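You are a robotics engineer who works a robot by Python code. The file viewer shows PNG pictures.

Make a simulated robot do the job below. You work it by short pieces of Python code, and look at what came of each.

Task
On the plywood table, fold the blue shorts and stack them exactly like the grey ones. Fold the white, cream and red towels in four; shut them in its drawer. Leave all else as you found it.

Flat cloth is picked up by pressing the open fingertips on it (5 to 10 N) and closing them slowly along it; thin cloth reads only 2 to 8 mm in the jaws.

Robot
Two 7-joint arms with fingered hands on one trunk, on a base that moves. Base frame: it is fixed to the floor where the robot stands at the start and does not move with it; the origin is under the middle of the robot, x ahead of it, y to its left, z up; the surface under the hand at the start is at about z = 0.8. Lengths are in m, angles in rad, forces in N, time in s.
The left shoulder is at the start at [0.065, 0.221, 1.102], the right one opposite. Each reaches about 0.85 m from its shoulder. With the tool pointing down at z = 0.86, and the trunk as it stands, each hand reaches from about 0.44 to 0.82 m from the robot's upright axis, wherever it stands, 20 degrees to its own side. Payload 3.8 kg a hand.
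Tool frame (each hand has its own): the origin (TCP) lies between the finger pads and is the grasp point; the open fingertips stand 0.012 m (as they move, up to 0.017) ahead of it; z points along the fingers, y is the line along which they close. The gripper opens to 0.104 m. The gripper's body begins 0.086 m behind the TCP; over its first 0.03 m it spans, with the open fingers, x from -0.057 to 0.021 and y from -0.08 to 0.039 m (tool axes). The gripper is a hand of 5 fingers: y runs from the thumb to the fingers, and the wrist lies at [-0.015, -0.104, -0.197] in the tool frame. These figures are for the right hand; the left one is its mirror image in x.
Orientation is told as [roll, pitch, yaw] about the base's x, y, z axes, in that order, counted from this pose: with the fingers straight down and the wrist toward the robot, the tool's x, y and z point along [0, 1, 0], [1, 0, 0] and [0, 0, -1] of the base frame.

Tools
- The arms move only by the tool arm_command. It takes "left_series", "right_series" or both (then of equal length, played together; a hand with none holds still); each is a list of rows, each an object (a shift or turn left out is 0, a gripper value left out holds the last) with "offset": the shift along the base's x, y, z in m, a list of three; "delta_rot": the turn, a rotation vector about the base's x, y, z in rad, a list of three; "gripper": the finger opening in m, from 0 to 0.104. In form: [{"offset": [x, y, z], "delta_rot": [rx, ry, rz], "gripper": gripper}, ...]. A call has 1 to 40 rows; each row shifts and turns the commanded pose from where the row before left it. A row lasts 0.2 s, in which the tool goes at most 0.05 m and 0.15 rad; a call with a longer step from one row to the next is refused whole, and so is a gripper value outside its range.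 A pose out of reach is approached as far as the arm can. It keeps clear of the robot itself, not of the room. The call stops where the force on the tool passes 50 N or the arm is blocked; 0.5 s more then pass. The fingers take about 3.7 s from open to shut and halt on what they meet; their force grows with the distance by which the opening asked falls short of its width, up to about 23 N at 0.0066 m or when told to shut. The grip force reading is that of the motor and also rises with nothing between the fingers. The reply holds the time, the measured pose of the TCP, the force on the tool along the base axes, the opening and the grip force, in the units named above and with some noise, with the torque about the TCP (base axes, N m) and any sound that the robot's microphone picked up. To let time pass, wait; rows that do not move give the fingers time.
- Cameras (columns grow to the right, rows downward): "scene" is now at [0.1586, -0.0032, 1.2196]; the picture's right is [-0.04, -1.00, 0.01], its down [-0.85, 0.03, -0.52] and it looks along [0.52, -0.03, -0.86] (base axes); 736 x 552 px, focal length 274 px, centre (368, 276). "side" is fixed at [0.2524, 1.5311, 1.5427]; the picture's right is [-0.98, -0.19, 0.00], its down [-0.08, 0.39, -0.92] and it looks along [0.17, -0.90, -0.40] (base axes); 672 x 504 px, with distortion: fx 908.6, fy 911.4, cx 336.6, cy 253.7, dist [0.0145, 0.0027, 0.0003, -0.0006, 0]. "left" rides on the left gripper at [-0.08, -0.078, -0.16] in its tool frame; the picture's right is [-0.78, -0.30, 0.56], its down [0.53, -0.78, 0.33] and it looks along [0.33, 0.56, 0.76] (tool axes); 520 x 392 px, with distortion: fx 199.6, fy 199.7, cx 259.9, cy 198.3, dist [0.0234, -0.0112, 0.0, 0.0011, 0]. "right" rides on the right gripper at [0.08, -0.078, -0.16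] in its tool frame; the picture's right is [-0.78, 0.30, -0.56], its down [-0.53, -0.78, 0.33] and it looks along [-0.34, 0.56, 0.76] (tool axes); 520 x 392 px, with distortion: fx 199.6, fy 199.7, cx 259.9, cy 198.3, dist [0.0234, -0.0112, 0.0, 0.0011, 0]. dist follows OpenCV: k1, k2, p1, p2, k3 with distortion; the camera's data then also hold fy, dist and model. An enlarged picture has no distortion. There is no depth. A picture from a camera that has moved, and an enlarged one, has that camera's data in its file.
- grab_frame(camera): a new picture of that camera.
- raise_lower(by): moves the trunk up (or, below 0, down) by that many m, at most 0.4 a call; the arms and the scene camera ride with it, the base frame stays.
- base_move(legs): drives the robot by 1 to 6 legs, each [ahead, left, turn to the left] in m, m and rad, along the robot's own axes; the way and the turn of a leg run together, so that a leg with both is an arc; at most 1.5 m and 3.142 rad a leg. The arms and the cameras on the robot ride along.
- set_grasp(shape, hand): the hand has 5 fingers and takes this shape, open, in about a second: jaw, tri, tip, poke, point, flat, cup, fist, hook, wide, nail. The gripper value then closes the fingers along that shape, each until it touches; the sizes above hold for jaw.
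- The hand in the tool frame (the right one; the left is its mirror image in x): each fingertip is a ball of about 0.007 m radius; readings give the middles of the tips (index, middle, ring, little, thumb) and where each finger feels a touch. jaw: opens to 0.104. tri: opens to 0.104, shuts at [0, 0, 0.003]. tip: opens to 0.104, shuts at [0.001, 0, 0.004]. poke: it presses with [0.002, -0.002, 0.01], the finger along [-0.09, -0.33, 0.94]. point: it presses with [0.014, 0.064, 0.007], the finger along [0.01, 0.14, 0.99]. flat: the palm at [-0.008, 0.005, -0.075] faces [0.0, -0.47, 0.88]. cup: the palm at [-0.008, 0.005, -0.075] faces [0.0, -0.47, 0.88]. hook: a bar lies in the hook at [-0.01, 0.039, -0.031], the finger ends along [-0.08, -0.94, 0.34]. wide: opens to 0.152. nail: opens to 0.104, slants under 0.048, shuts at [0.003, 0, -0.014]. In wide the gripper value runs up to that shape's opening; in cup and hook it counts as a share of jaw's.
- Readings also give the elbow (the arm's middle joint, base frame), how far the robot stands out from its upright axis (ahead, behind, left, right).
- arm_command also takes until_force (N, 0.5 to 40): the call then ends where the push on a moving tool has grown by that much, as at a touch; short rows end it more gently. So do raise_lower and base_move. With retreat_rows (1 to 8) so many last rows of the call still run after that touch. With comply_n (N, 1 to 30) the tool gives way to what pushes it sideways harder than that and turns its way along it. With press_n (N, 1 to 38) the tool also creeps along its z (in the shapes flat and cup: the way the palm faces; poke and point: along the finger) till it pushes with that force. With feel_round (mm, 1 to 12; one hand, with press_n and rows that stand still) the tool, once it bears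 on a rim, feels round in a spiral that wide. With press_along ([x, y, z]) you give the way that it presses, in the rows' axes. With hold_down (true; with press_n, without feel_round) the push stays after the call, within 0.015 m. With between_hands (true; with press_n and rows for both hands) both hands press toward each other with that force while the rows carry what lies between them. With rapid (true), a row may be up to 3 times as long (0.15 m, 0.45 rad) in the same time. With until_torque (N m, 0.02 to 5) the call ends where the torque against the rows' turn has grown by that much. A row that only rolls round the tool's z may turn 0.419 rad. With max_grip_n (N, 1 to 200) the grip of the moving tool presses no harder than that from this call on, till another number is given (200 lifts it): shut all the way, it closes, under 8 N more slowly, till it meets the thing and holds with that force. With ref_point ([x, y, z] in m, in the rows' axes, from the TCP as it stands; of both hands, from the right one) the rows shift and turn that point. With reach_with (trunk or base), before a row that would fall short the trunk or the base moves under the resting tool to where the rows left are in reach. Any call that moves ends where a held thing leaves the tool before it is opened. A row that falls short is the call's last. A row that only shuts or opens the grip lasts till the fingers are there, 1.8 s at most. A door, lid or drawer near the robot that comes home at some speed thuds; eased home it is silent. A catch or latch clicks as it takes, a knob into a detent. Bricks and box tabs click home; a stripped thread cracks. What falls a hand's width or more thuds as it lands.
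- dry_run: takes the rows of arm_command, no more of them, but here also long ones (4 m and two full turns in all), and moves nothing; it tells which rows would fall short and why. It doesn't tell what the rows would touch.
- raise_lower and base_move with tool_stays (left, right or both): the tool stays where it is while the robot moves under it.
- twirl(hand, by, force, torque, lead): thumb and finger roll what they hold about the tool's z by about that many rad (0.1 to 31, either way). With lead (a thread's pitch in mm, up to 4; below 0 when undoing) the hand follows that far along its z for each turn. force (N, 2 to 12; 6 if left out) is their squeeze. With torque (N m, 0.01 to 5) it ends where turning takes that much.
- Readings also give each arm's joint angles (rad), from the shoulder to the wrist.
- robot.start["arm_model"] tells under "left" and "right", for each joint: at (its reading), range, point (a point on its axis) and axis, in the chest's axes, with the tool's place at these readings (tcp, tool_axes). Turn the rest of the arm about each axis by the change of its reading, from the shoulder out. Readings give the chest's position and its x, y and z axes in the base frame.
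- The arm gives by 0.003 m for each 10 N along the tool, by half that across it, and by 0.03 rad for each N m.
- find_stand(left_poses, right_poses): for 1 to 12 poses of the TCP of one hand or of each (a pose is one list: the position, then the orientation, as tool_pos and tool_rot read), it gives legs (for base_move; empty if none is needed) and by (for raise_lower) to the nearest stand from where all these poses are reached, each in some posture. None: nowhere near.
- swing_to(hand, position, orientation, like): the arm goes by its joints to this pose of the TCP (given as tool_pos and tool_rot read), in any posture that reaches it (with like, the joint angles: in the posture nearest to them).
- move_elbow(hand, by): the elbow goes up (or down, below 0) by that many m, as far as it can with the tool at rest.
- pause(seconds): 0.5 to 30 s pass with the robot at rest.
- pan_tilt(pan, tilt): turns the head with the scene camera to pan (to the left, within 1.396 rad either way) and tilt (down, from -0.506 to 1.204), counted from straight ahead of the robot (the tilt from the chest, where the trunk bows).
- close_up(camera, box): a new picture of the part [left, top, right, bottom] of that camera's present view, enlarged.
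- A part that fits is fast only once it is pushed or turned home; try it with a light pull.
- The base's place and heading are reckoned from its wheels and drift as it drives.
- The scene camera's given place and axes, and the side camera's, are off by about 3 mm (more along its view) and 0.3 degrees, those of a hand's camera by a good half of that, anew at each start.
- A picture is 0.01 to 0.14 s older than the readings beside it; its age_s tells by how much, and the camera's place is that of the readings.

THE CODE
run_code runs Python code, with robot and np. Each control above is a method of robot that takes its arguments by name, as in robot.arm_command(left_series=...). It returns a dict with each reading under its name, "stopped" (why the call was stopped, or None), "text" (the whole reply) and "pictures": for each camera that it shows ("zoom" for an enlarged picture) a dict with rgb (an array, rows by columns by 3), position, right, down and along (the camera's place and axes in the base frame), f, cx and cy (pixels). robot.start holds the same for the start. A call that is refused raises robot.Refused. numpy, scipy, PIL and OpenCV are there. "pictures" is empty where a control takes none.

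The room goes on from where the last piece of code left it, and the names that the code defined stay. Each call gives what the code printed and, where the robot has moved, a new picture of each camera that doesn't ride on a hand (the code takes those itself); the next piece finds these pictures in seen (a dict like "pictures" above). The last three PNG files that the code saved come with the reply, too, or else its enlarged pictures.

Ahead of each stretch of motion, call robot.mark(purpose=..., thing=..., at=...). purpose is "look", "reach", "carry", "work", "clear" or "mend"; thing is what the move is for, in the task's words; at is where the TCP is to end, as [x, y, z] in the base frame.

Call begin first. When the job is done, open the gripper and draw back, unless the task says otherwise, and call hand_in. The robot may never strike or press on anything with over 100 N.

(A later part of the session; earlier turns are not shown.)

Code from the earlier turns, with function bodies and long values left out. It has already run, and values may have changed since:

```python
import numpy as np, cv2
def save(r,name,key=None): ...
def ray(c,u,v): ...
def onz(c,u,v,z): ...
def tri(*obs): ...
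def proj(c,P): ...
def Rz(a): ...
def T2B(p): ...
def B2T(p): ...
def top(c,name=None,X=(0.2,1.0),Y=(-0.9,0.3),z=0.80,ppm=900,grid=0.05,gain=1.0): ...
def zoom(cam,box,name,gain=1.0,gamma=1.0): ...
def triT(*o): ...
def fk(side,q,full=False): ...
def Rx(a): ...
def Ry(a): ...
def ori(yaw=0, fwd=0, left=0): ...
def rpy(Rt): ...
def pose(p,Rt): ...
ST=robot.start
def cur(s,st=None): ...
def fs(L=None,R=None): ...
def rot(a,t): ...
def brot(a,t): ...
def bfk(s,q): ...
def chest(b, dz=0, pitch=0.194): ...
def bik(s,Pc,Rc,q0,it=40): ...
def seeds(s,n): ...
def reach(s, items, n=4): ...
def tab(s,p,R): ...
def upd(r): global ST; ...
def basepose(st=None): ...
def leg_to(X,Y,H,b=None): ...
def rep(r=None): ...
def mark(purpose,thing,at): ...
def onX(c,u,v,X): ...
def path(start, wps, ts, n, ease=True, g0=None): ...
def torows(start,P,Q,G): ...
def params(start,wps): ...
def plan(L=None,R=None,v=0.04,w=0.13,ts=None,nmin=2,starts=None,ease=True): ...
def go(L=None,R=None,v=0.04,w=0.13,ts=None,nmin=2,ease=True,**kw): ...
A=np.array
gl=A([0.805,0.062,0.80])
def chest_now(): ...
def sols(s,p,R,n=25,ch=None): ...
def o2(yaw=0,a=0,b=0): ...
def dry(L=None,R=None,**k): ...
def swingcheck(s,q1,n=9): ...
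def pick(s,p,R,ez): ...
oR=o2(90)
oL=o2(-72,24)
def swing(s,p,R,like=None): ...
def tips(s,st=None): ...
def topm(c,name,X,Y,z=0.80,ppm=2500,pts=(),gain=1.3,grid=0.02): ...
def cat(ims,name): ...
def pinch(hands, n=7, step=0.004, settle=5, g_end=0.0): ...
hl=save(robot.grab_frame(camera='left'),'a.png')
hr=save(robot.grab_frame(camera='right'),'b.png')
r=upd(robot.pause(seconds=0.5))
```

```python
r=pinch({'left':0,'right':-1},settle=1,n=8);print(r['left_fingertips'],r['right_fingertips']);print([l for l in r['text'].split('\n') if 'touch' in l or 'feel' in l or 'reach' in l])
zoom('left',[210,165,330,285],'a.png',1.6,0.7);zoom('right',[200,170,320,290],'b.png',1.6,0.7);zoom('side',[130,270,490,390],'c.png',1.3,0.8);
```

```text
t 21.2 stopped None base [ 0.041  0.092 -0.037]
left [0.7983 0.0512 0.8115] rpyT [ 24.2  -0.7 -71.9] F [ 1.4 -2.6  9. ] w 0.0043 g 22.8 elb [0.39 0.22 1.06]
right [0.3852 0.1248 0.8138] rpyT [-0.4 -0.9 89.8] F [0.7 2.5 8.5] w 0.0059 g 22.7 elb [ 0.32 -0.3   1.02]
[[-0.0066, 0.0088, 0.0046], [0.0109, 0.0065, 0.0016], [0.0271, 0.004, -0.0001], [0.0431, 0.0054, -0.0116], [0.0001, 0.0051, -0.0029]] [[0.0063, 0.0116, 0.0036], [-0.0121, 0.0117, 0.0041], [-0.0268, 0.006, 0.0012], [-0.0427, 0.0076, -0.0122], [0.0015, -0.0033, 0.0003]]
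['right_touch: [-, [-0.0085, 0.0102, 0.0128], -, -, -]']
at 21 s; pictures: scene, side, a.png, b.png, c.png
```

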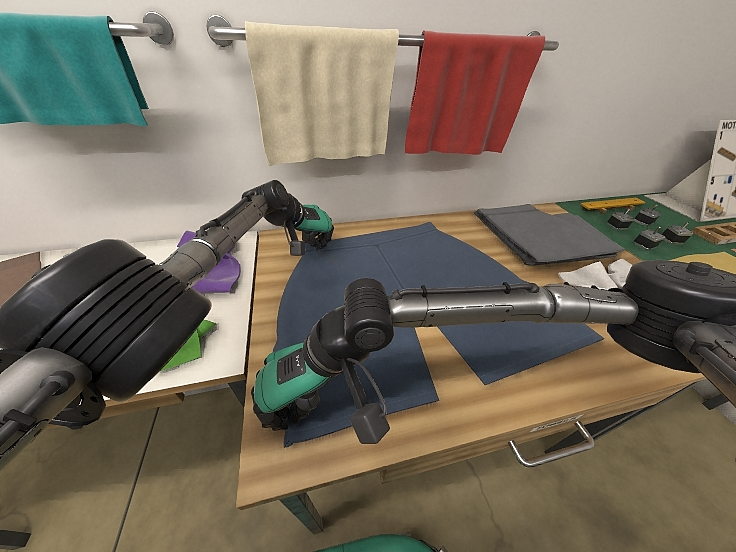

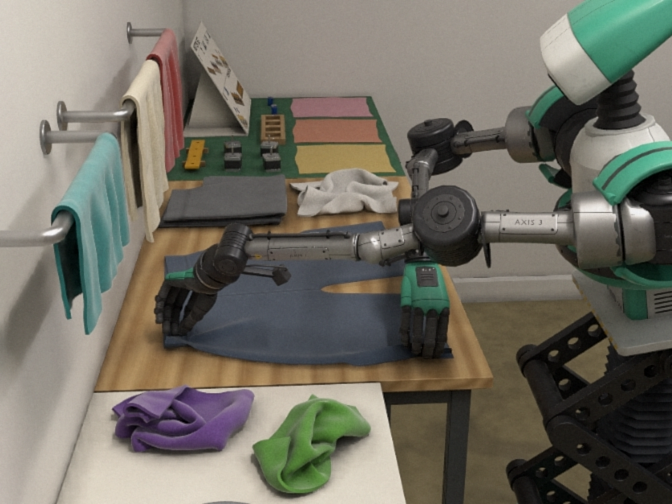

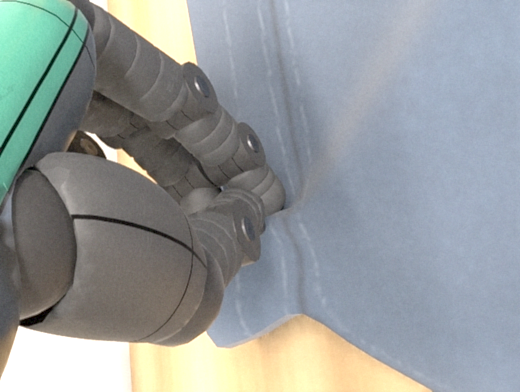

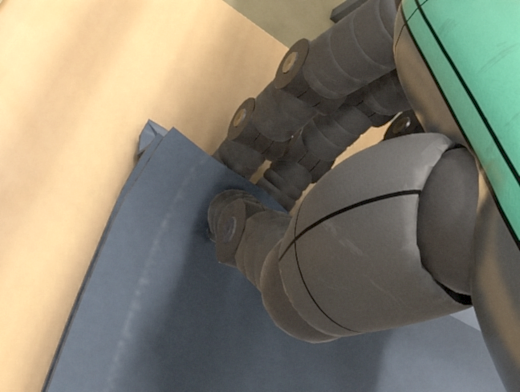

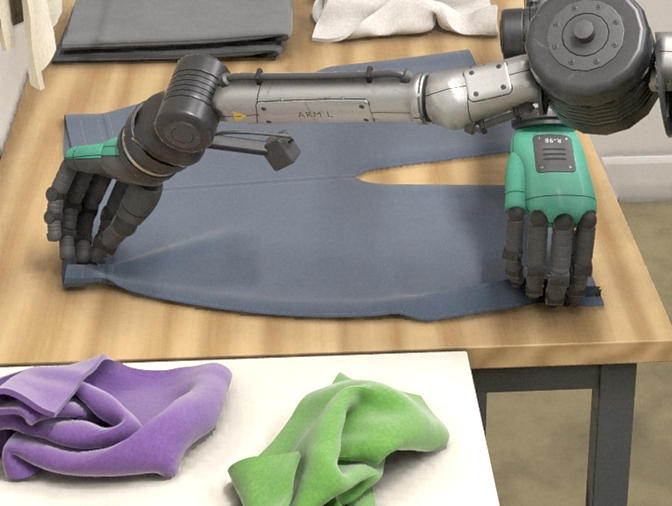

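```python
mark('work','blue shorts',[0.793,0.045,0.865])
go([(A([0.793,0.045,0.865]),oL)],[(A([0.387,0.112,0.875]),oR)],v=0.015)
print(ST['left_fingertips'])
zoom('left',[170,130,370,320],'a.png',1.6,0.7);zoom('side',[130,250,490,390],'c.png',1.3,0.8);
```

```text
t 22.1 stopped stopped in row 3 (left hand): the held thing left the tool; the commanded pose is now the measured one base [ 0.041  0.092 -0.037]
left [0.7958 0.0514 0.8252] rpyT [ 24.   -0.1 -71.8] F [ 0.5 -0.2 -0.3] w 0.0 g 0.1 elb [0.4  0.25 1.04]
right [0.3859 0.1183 0.8323] rpyT [-0.1  0.  89.8] F [ 0.   0.1 -0.1] w 0.0043 g 22.8 elb [ 0.32 -0.31  1.03]
[[-0.007, 0.0062, 0.0049], [0.0115, 0.0062, 0.0039], [0.0269, 0.0007, -0.0004], [0.0426, 0.0027, -0.0123], [0.0004, -0.0034, 0.0029]]
at 24 s; pictures: scene, side, a.png, c.png
```

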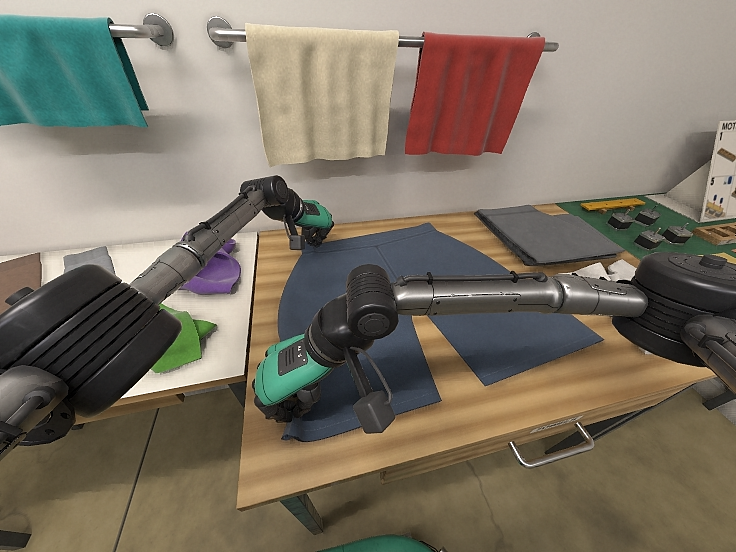

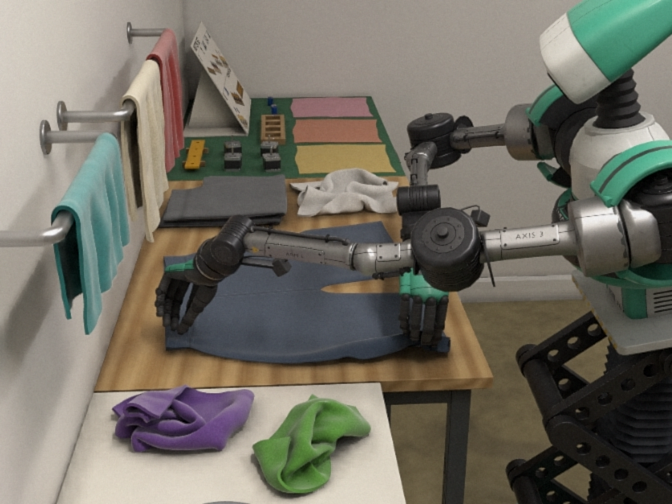

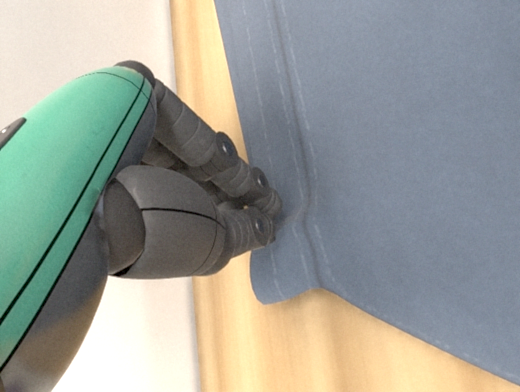

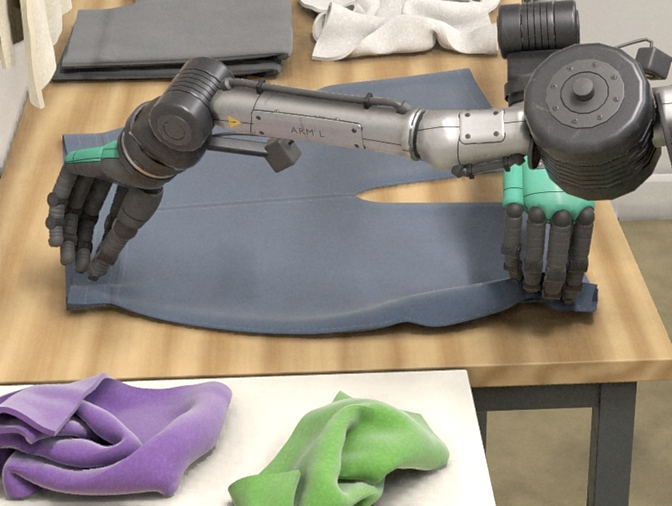

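```python
mark('mend','blue shorts',gl)
upd(robot.raise_lower(by=-0.09,tool_stays='both'));rep();c,CR=chest_now();print(c,np.arcsin(-CR[2,0]),ST['trunk travel left (down, up)'])
hl=robot.grab_frame(camera='left')['pictures']['left']
topm(hl,'a.png',(0.70,0.92),(-0.06,0.18),0.802,pts=tips('left'),gain=1.8);
for yaw,a in [(-75,0),(-60,0),(-75,10),(-60,10),(-45,0)]:
    print(yaw,a,end=' ');dry([(A([0.795,0.06,0.83]),o2(yaw,a,4)),(A([0.80,0.03,0.808]),None)])
```

```text
t 26.2 stopped None base [ 0.041  0.092 -0.037]
left [0.7959 0.0516 0.826 ] rpyT [ 24.1   0.  -71.8] F [ 0.3 -0.5 -0.4] w 0.0 g 3.1 elb [0.44 0.32 0.93]
right [0.3863 0.1183 0.8327] rpyT [-0.1  0.1 89.9] F [ 0.1  0.2 -0.1] w 0.0004 g 22.6 elb [ 0.37 -0.31  0.96]
[0.10833139 0.09050039 1.0095    ] 0.3368332959418762 [-0.096, 0.361]
-75 0 left hand would fall short: row 5, 6 (row 5: the arm is stretched; short by 0.008 m and 0.052 rad; no clear posture reaches the last pose from here; it does with the base 0.1 m ahead and 0.0 to the left; it does with the tool turned by [0.262, -0.454, 0.035] rad about the base axes; with reach_with the robot looks for a place from which the rows are in reach)
-60 0 every row is in reach
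-75 10 every row is in reach
-60 10 every row is in reach
-45 0 every row is in reach
at 29 s; pictures: scene, side, a.png
```

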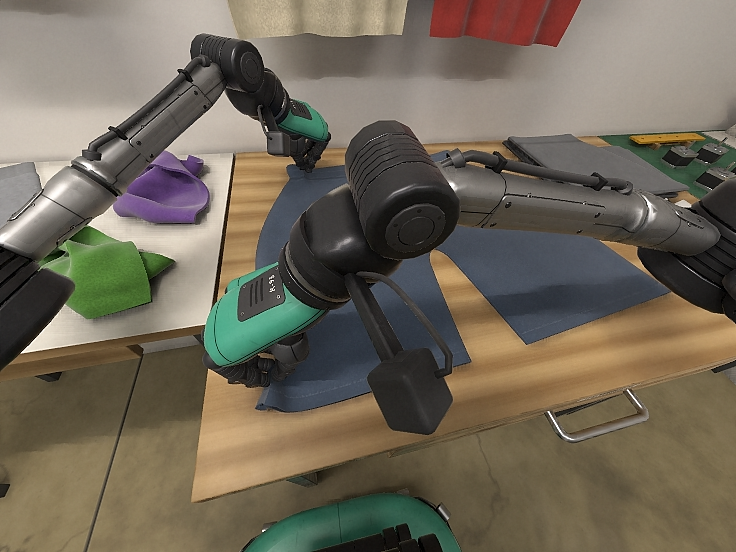

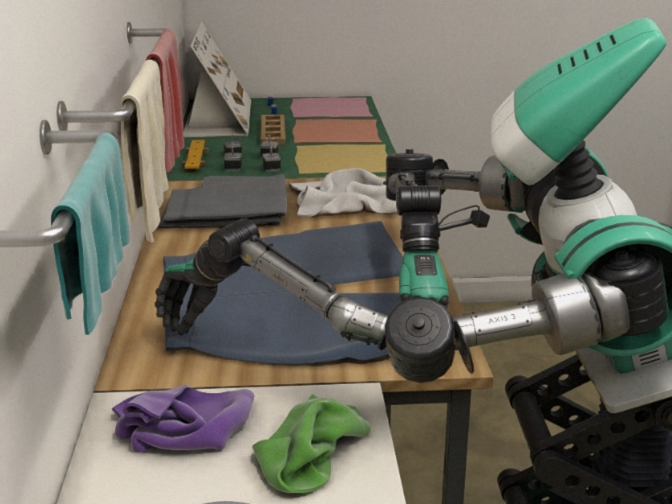

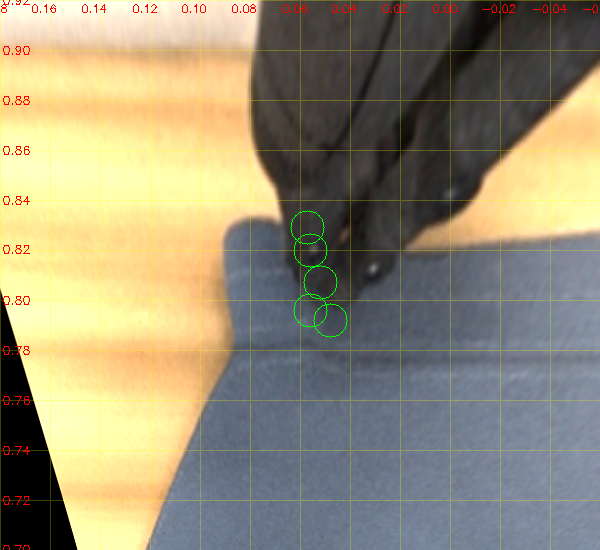

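```python
oL=o2(-66,3,3)
mark('mend','blue shorts',[0.781,0.073,0.81])
go([(A([0.786,0.068,0.842]),o2(-68,10,2),0.05),(A([0.781,0.074,0.832]),oL,0.064),(A([0.781,0.074,0.813]),oL,0.064)],nmin=13)
print(tips('left'))
r=pinch({'left':1},settle=4,n=8);print(r['left_fingertips'],r['right_fingertips']);print([l for l in r['text'].split('\n') if 'touch' in l or 'feel' in l or 'reach' in l])
zoom('left',[190,150,350,305],'a.png',1.6,0.7);zoom('right',[180,150,340,305],'b.png',1.6,0.7);zoom('side',[130,270,290,390],'c.png',1.3,0.8);
```

```text
t 32.8 stopped None base [ 0.041  0.092 -0.037]
left [0.7809 0.0739 0.8114] rpyT [  2.9  -2.9 -66.3] F [ 0.1 -0.4  0.2] w 0.0644 g 0.1 elb [0.44 0.31 0.94]
right [0.3866 0.1183 0.8318] rpyT [-0.1  0.1 89.9] F [-0.1  0.2 -0.2] w 0.0004 g 23.4 elb [ 0.37 -0.31  0.96]
[[0.791 0.036 0.808]
 [0.807 0.043 0.81 ]
 [0.821 0.049 0.815]
 [0.835 0.054 0.828]
 [0.765 0.11  0.806]]
t 37.9 stopped None base [ 0.041  0.092 -0.037]
left [0.7941 0.0438 0.81  ] rpyT [  3.   -3.2 -66.5] F [-2.3  2.2  8.8] w 0.0097 g 22.6 elb [0.44 0.26 0.98]
right [0.3854 0.1187 0.8326] rpyT [-0.1  0.2 89.9] F [ 1.2 -0.1 -0.5] w 0.0 g 23.0 elb [ 0.37 -0.31  0.96]
[[-0.0049, 0.0132, 0.004], [0.0114, 0.013, 0.0042], [0.0268, 0.0078, 0.0012], [0.0423, 0.0102, -0.0122], [-0.0008, -0.0016, -0.001]] [[0.0033, 0.011, 0.005], [-0.0122, 0.0073, 0.0044], [-0.0276, 0.0019, 0.0002], [-0.0423, 0.0041, -0.0122], [0.001, -0.0034, 0.0012]]
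[]
at 38 s; pictures: scene, side, a.png, b.png, c.png
```

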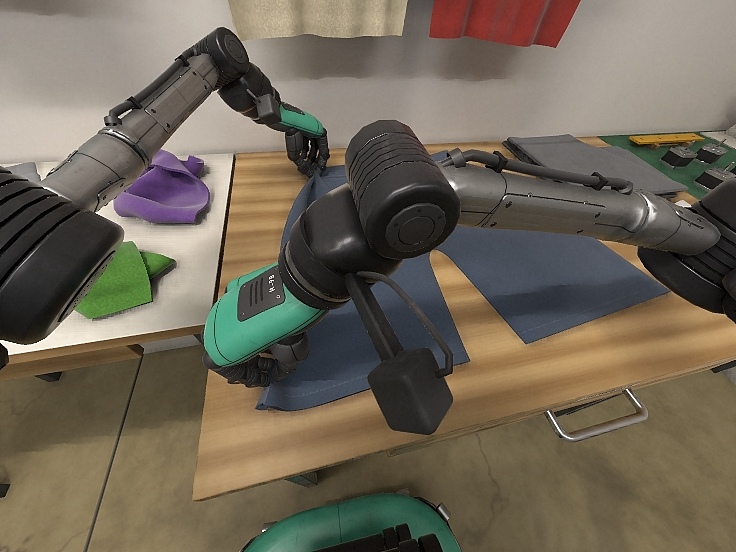

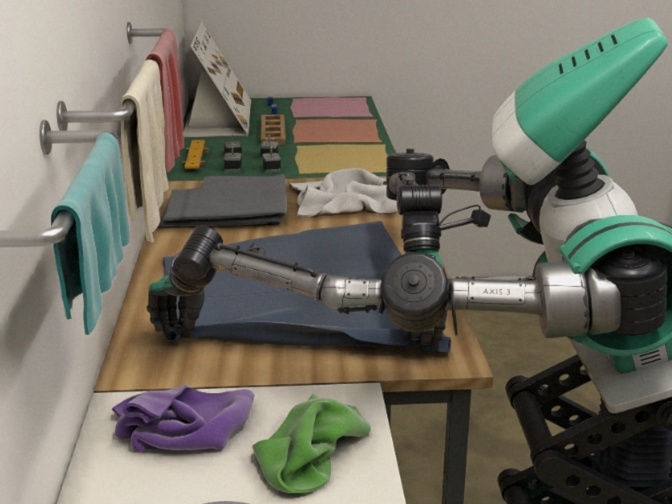

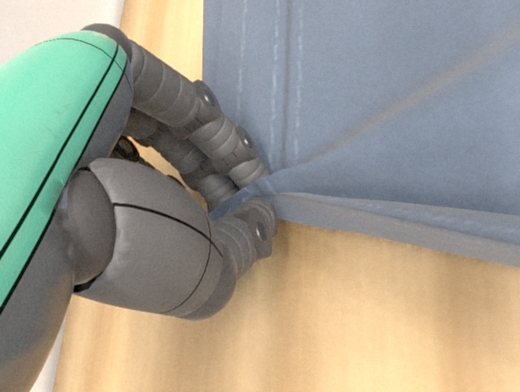

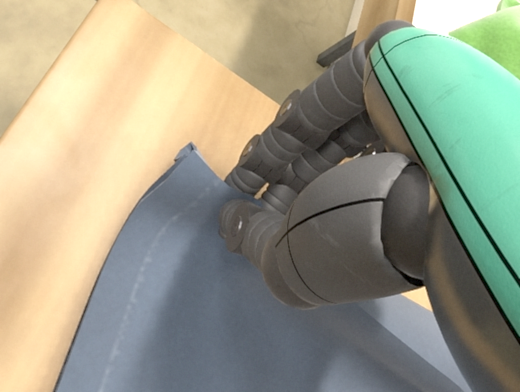

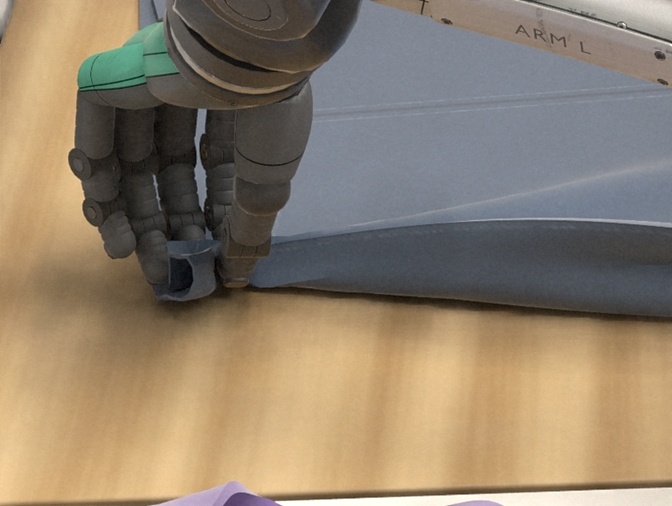

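```python
S=seen['scene'];Dd=seen['side']
top(S,'a.png',X=(0.25,1.0),Y=(-0.65,0.25),ppm=1000);top(Dd,'b.png',X=(0.25,1.0),Y=(-0.65,0.25),ppm=1000);
oL2=o2(-70,20,0)
sh=A([-0.012,0.29,0])
dry([(A([0.794,0.035,0.85]),o2(-68,10,2)),(A([0.795,0.012,0.885]),oL2),(A([0.812,-0.30,0.83])+sh,oL2)],[(A([0.387,0.10,0.89]),oR),(A([0.395,0.04,0.97]),oR),(A([0.42,-0.36,0.93])+sh,o2(92,0,10)),(A([0.425,-0.44,0.83])+sh,o2(95,0,22))])
```

```text
every row is in reach
at 38 s; pictures: scene, side, a.png, b.png
```

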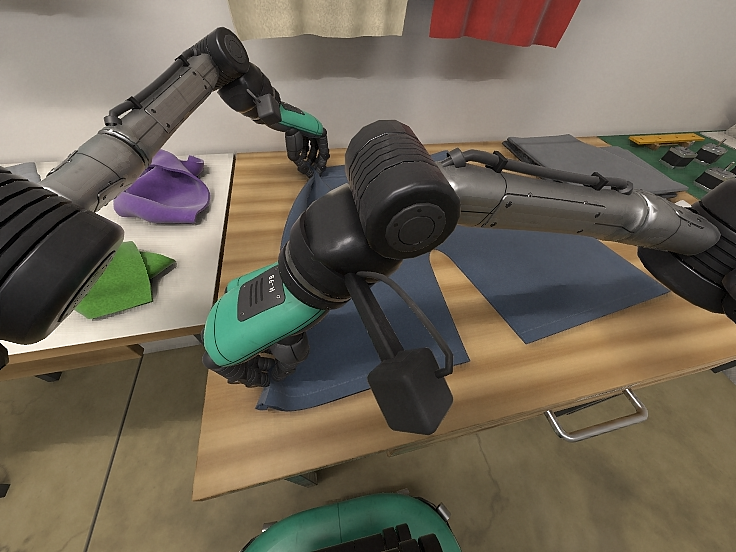

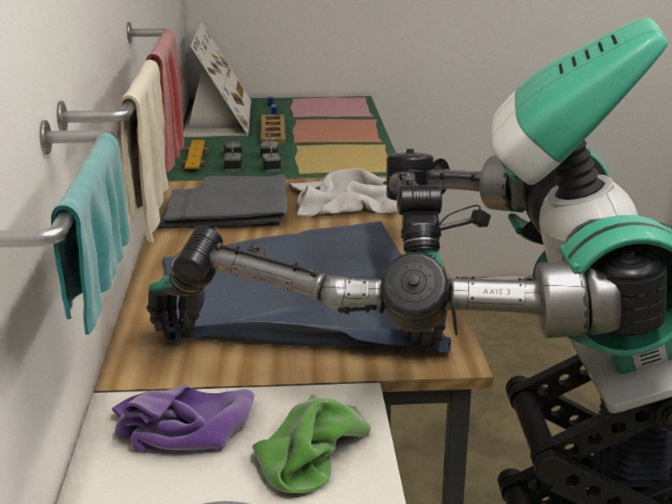

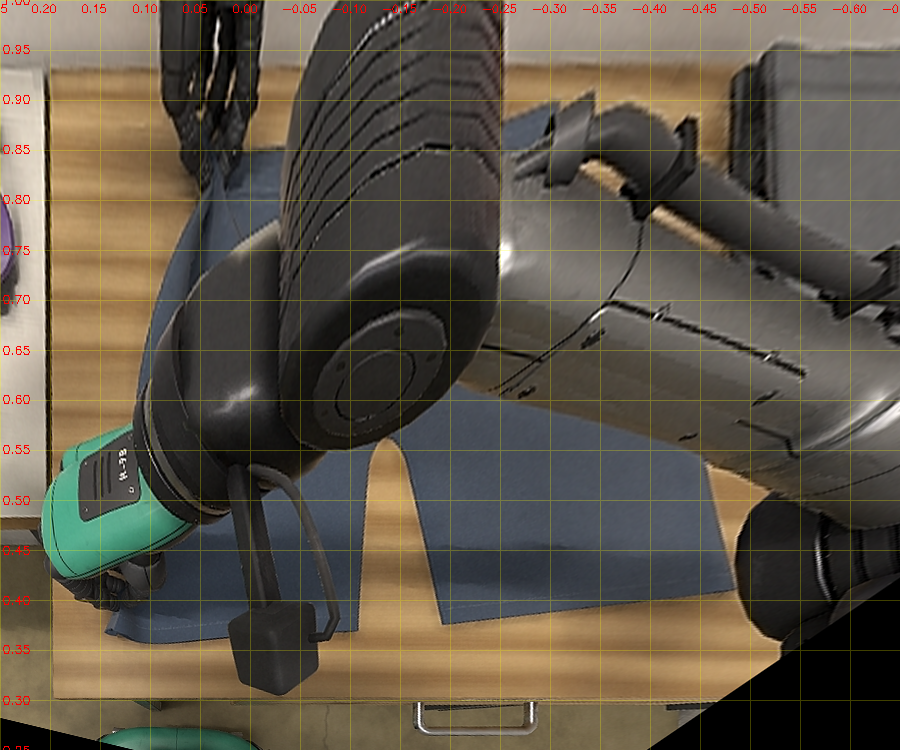

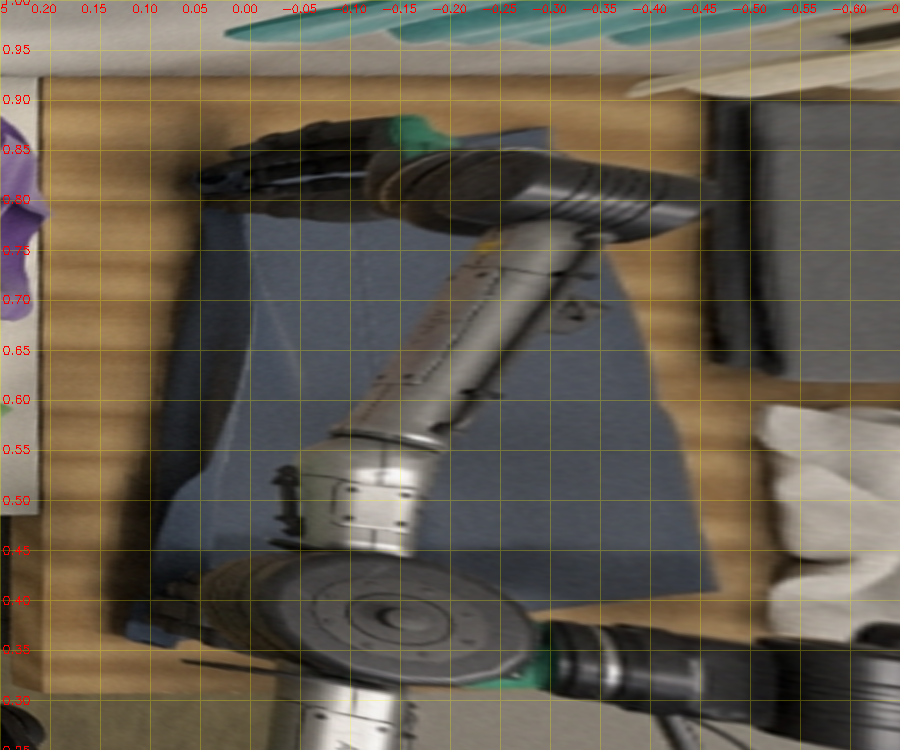

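```python
mark('work','blue shorts',[0.81,-0.27,0.885])
go([(A([0.794,0.035,0.85]),o2(-68,10,2)),(A([0.797,0.012,0.885]),oL2)],[(A([0.389,0.095,0.89]),oR),(A([0.398,0.02,0.975]),oR)],v=0.025)
zoom('side',[130,180,490,390],'a.png',1.3,0.8);
if ST['stopped'] is None:
    b=basepose();upd(robot.base_move(legs=[leg_to(b[0]+0.015,b[1]-0.275,b[2])]));rep()
zoom('side',[130,150,490,390],'b.png',1.3,0.8);
```

```text
t 40.2 stopped None base [ 0.041  0.092 -0.037]
left [0.7977 0.0126 0.8796] rpyT [ 19.9  -0.1 -69.6] F [-1.2 -0.3 -0.3] w 0.0062 g 22.9 elb [0.45 0.27 0.99]
right [0.3991 0.0194 0.9742] rpyT [-0.1 -0.2 90. ] F [ 0.8 -0.  -0.6] w 0.0 g 23.3 elb [ 0.32 -0.36  1.01]
t 43.1 stopped None base [ 0.056 -0.184 -0.038]
left [ 0.8116 -0.2618  0.8791] rpyT [ 19.9   0.1 -69.6] F [-0.7 -0.3 -0.4] w 0.0062 g 22.5 elb [ 0.46 -0.01  0.99]
right [ 0.4132 -0.254   0.9736] rpyT [ 0.  -0.2 89.9] F [ 1.  -0.1 -1. ] w 0.0 g 22.9 elb [ 0.34 -0.63  1.01]
at 43 s; pictures: scene, side, a.png, b.png
```

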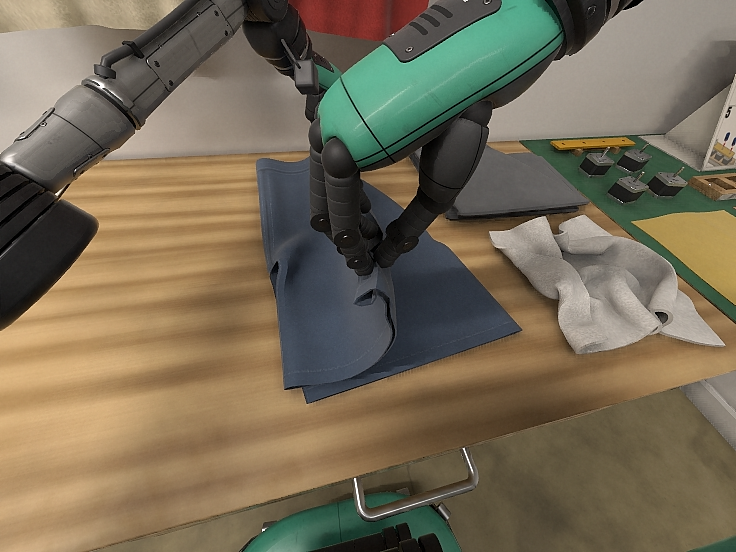

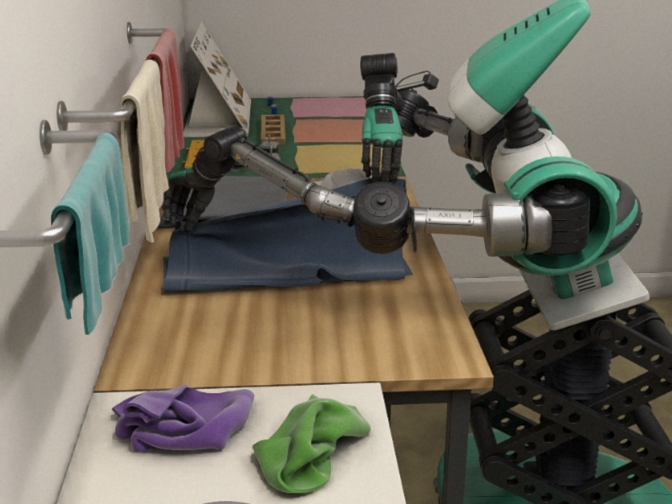

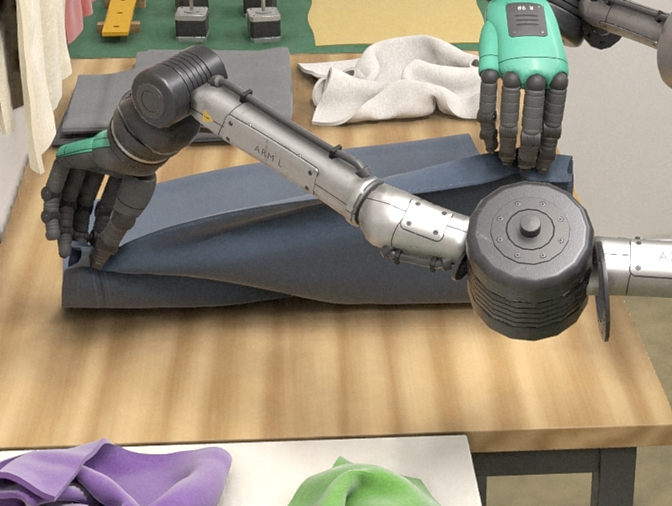

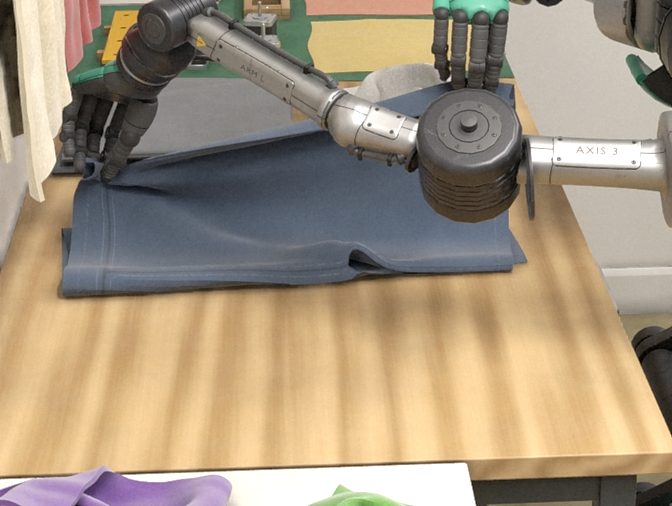

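```python
def tops(X=(0.25,1.0),Y=(-0.65,0.05),z=0.80,ppm=900,name='a.png',extra=(),gain=1.2):
    ims=[top(robot.grab_frame(camera=c)['pictures'][c],None,X,Y,z,ppm,0.05,gain) for c in ('scene','side')+tuple(extra)]
    cat(ims,name)
tops()
hl=save(robot.grab_frame(camera='left'),'b.png');hr=save(robot.grab_frame(camera='right'),'c.png')
```

```text
at 43 s; pictures: a.png, b.png, c.png
```

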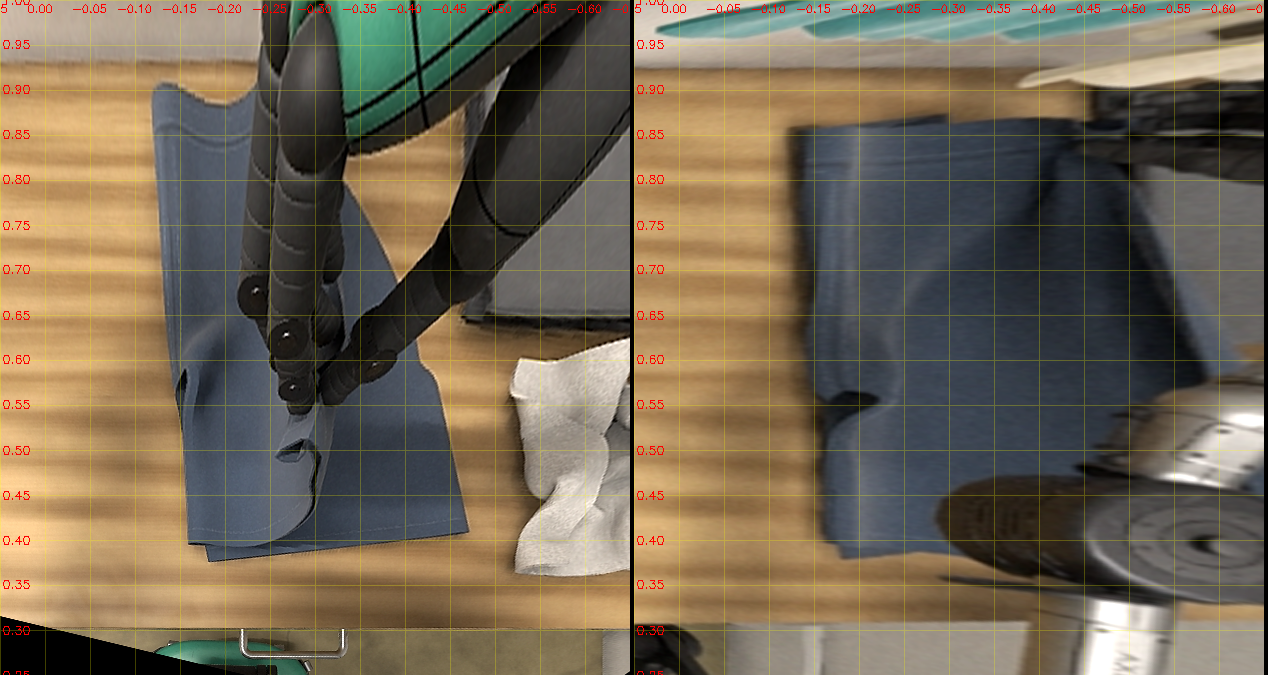

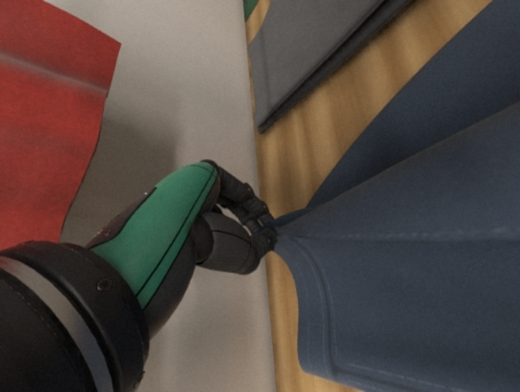

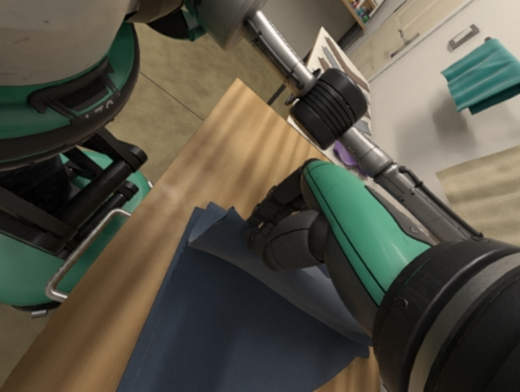

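```python
mark('work','blue shorts',[0.44,-0.432,0.828])
go([(A([0.815,-0.268,0.86]),o2(-72,20,-3)),(A([0.818,-0.272,0.829]),o2(-74,20,-8))],[(A([0.428,-0.37,0.92]),o2(92,0,12)),(A([0.438,-0.432,0.828]),o2(95,0,24))],v=0.028)
tops()
hl=save(robot.grab_frame(camera='left'),'b.png');hr=save(robot.grab_frame(camera='right'),'c.png')
```

```text
t 45.6 stopped None base [ 0.056 -0.183 -0.038]
left [ 0.8159 -0.2711  0.8325] rpyT [ 20.1   7.1 -71.2] F [-1.2 -1.2 -0.1] w 0.0062 g 23.2 elb [ 0.44 -0.08  1.01]
right [ 0.4384 -0.4322  0.8285] rpyT [ -0.2 -23.9  94.8] F [1.7 1.2 0. ] w 0.0 g 22.8 elb [ 0.15 -0.7   1.  ]
at 46 s; pictures: scene, side, a.png, b.png, c.png
```

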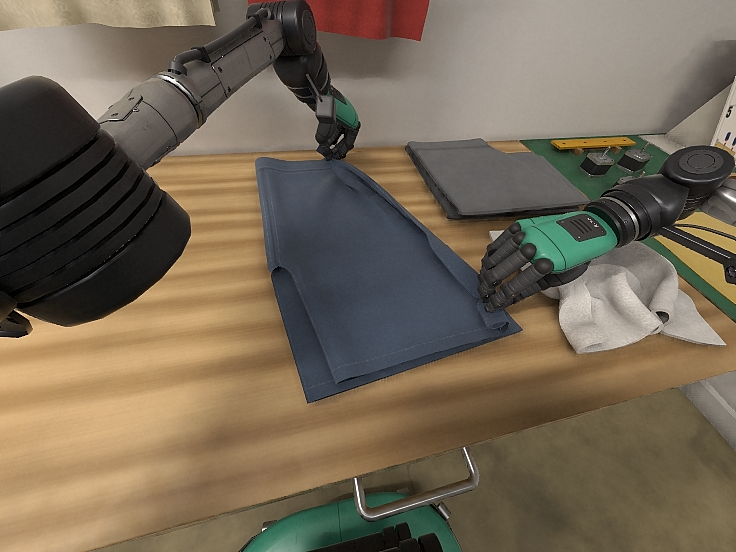

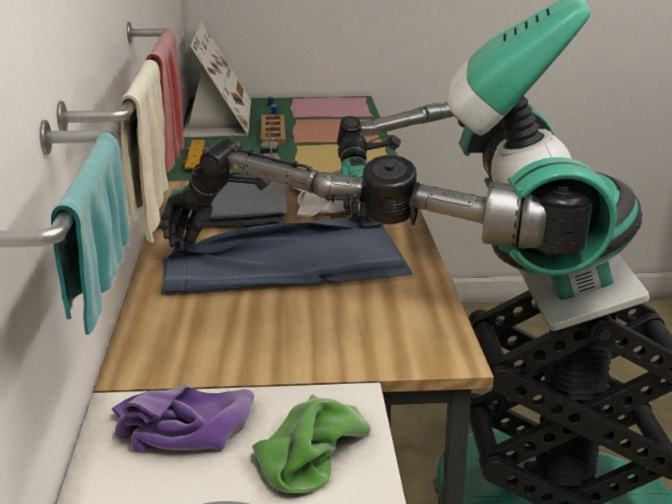

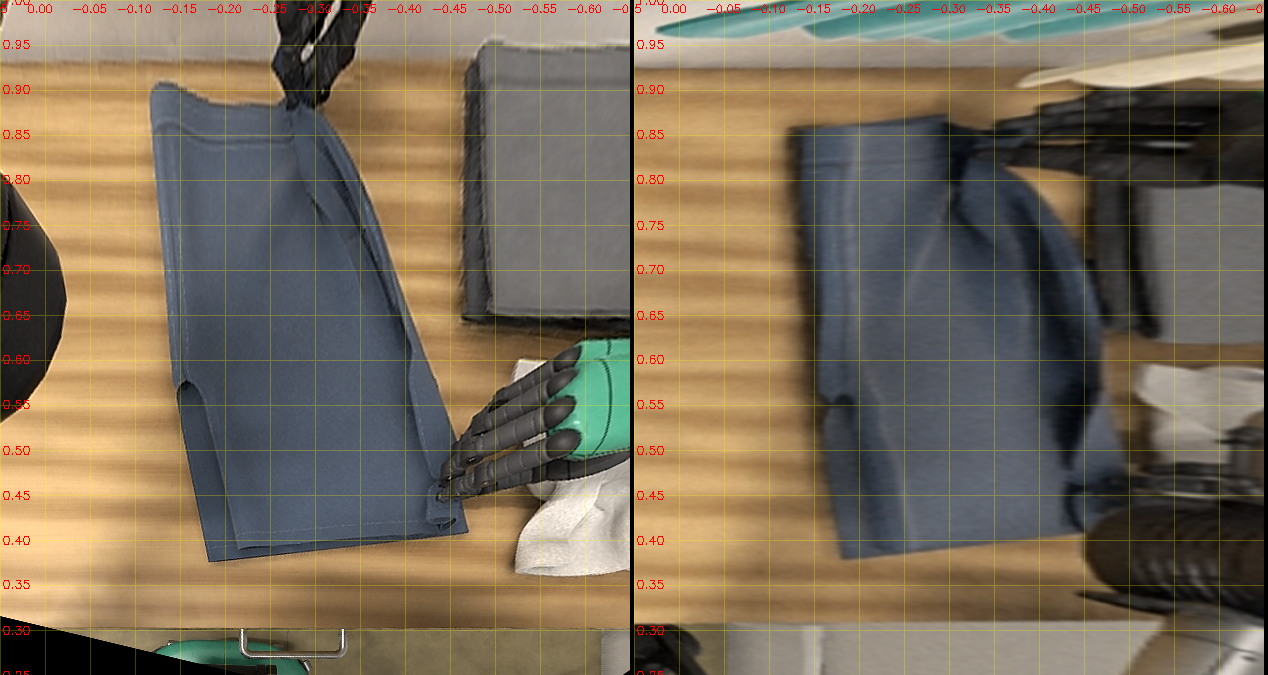

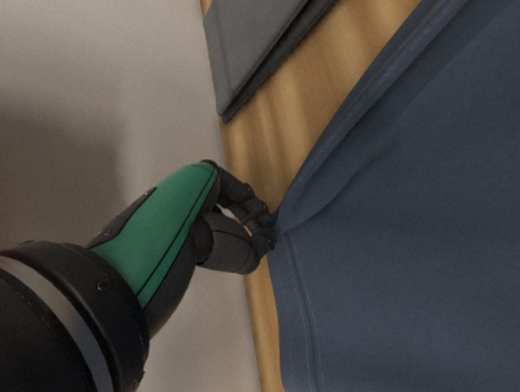

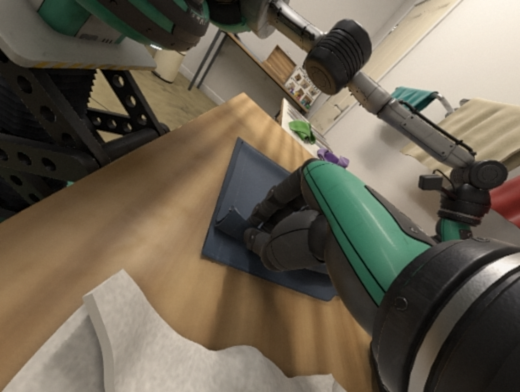

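```python
mark('work','blue shorts',[0.432,-0.402,0.824])
go(None,[(A([0.432,-0.402,0.824]),o2(95,0,24))],v=0.008)
tops()
zoom('scene',[250,200,550,425],'b.png',1.5,0.8);
```

```text
t 47.5 stopped None base [ 0.056 -0.184 -0.038]
left [ 0.8159 -0.2709  0.8318] rpyT [ 20.1   7.1 -71.2] F [-0.7 -1.  -0.2] w 0.0062 g 23.3 elb [ 0.44 -0.08  1.01]
right [ 0.4314 -0.4012  0.8236] rpyT [  0.1 -23.8  95.1] F [ 0.5 -0.5  0.8] w 0.0 g 23.2 elb [ 0.16 -0.7   1.  ]
at 48 s; pictures: scene, side, a.png, b.png
```

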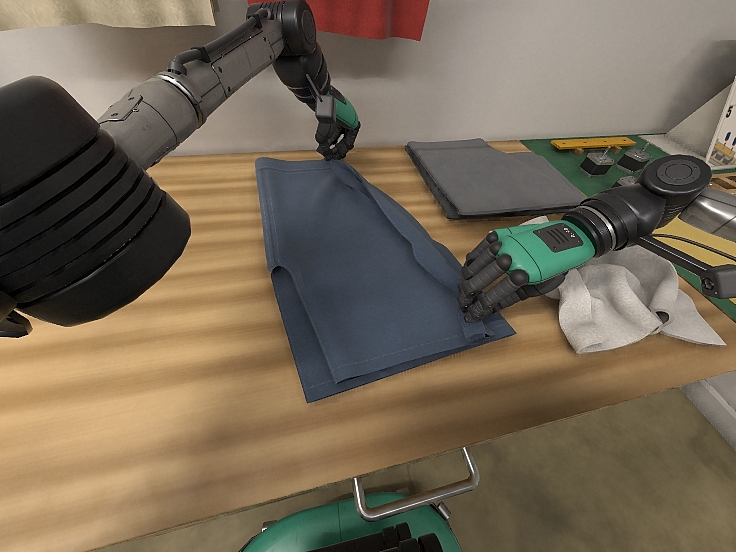

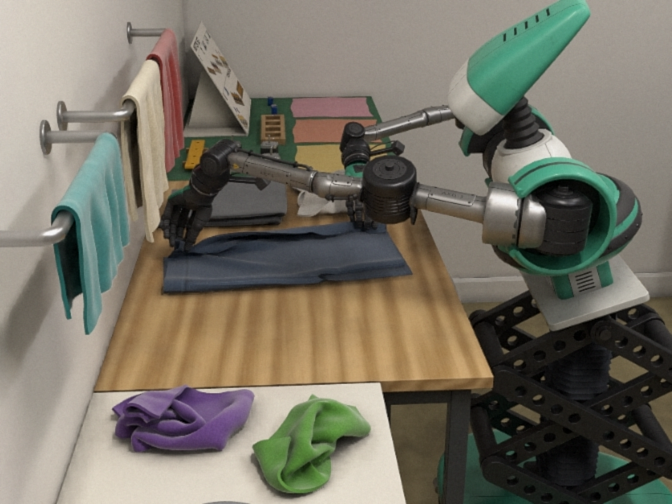

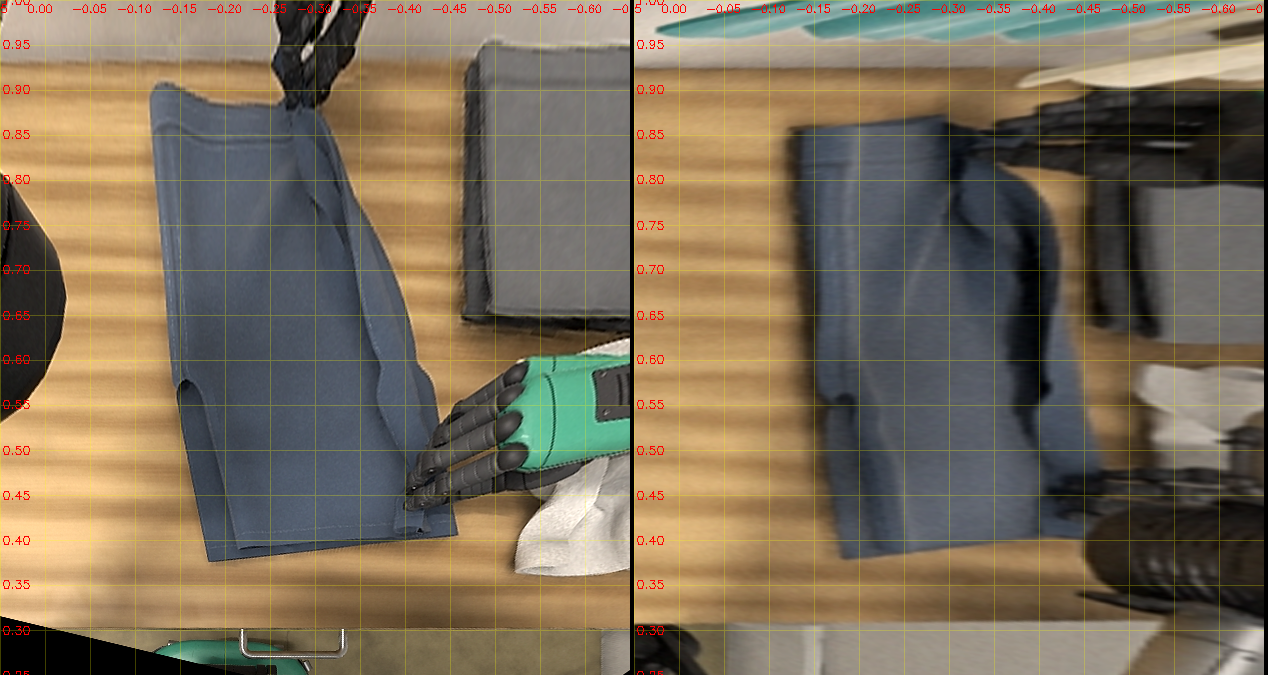

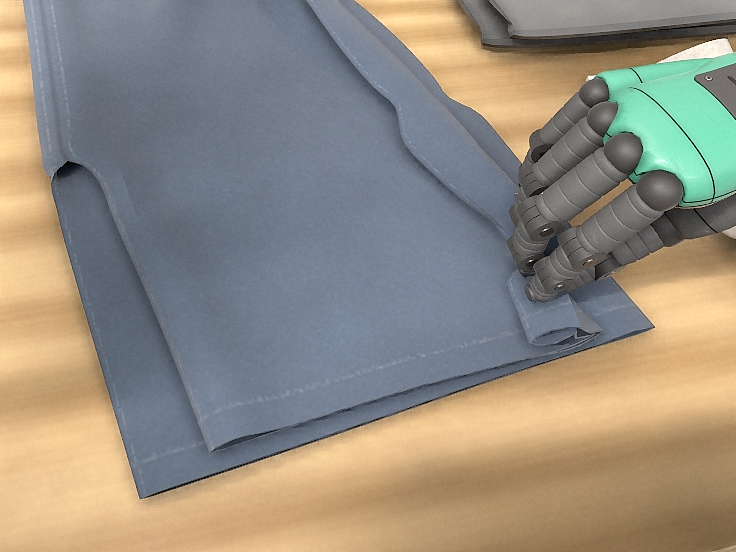

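```python
mark('mend','blue shorts',[0.436,-0.395,0.835])
Lw=[(A([0.810,-0.22,0.91]),o2(-70,22,0)),(A([0.804,-0.135,0.968]),o2(-68,25,0))]
Rw=[(A([0.425,-0.32,0.95]),o2(92,0,14)),(A([0.412,-0.175,1.04]),o2(90,0,8))]
r=robot.dry_run(**plan(Lw,Rw));print(r['text'][:300])
if 'every row' in r['text']:
    go(Lw,Rw,v=0.03)
    tops()
```

```text
every row is in reach
left fingertips at the last pose, as now bent (base frame): [[0.818, 0.059, 0.963], [0.828, 0.07, 0.97], [0.835, 0.082, 0.98], [0.843, 0.086, 0.997], [0.809, 0.073, 0.968]]
right fingertips at the last pose, as now bent (base frame): [[0.437, -0.055, 1.037], [0.453, -0.055, 1.0
t 51.1 stopped None base [ 0.056 -0.184 -0.038]
left [ 0.8048 -0.135   0.968 ] rpyT [ 25.1   0.  -68.1] F [-0.2 -0.8 -0.8] w 0.0062 g 23.0 elb [0.45 0.11 1.04]
right [ 0.4121 -0.1755  1.04  ] rpyT [ 0.  -8.5 90.3] F [ 0.2  0.  -0.8] w 0.0 g 23.4 elb [ 0.38 -0.58  1.04]
at 52 s; pictures: scene, side, a.png
```

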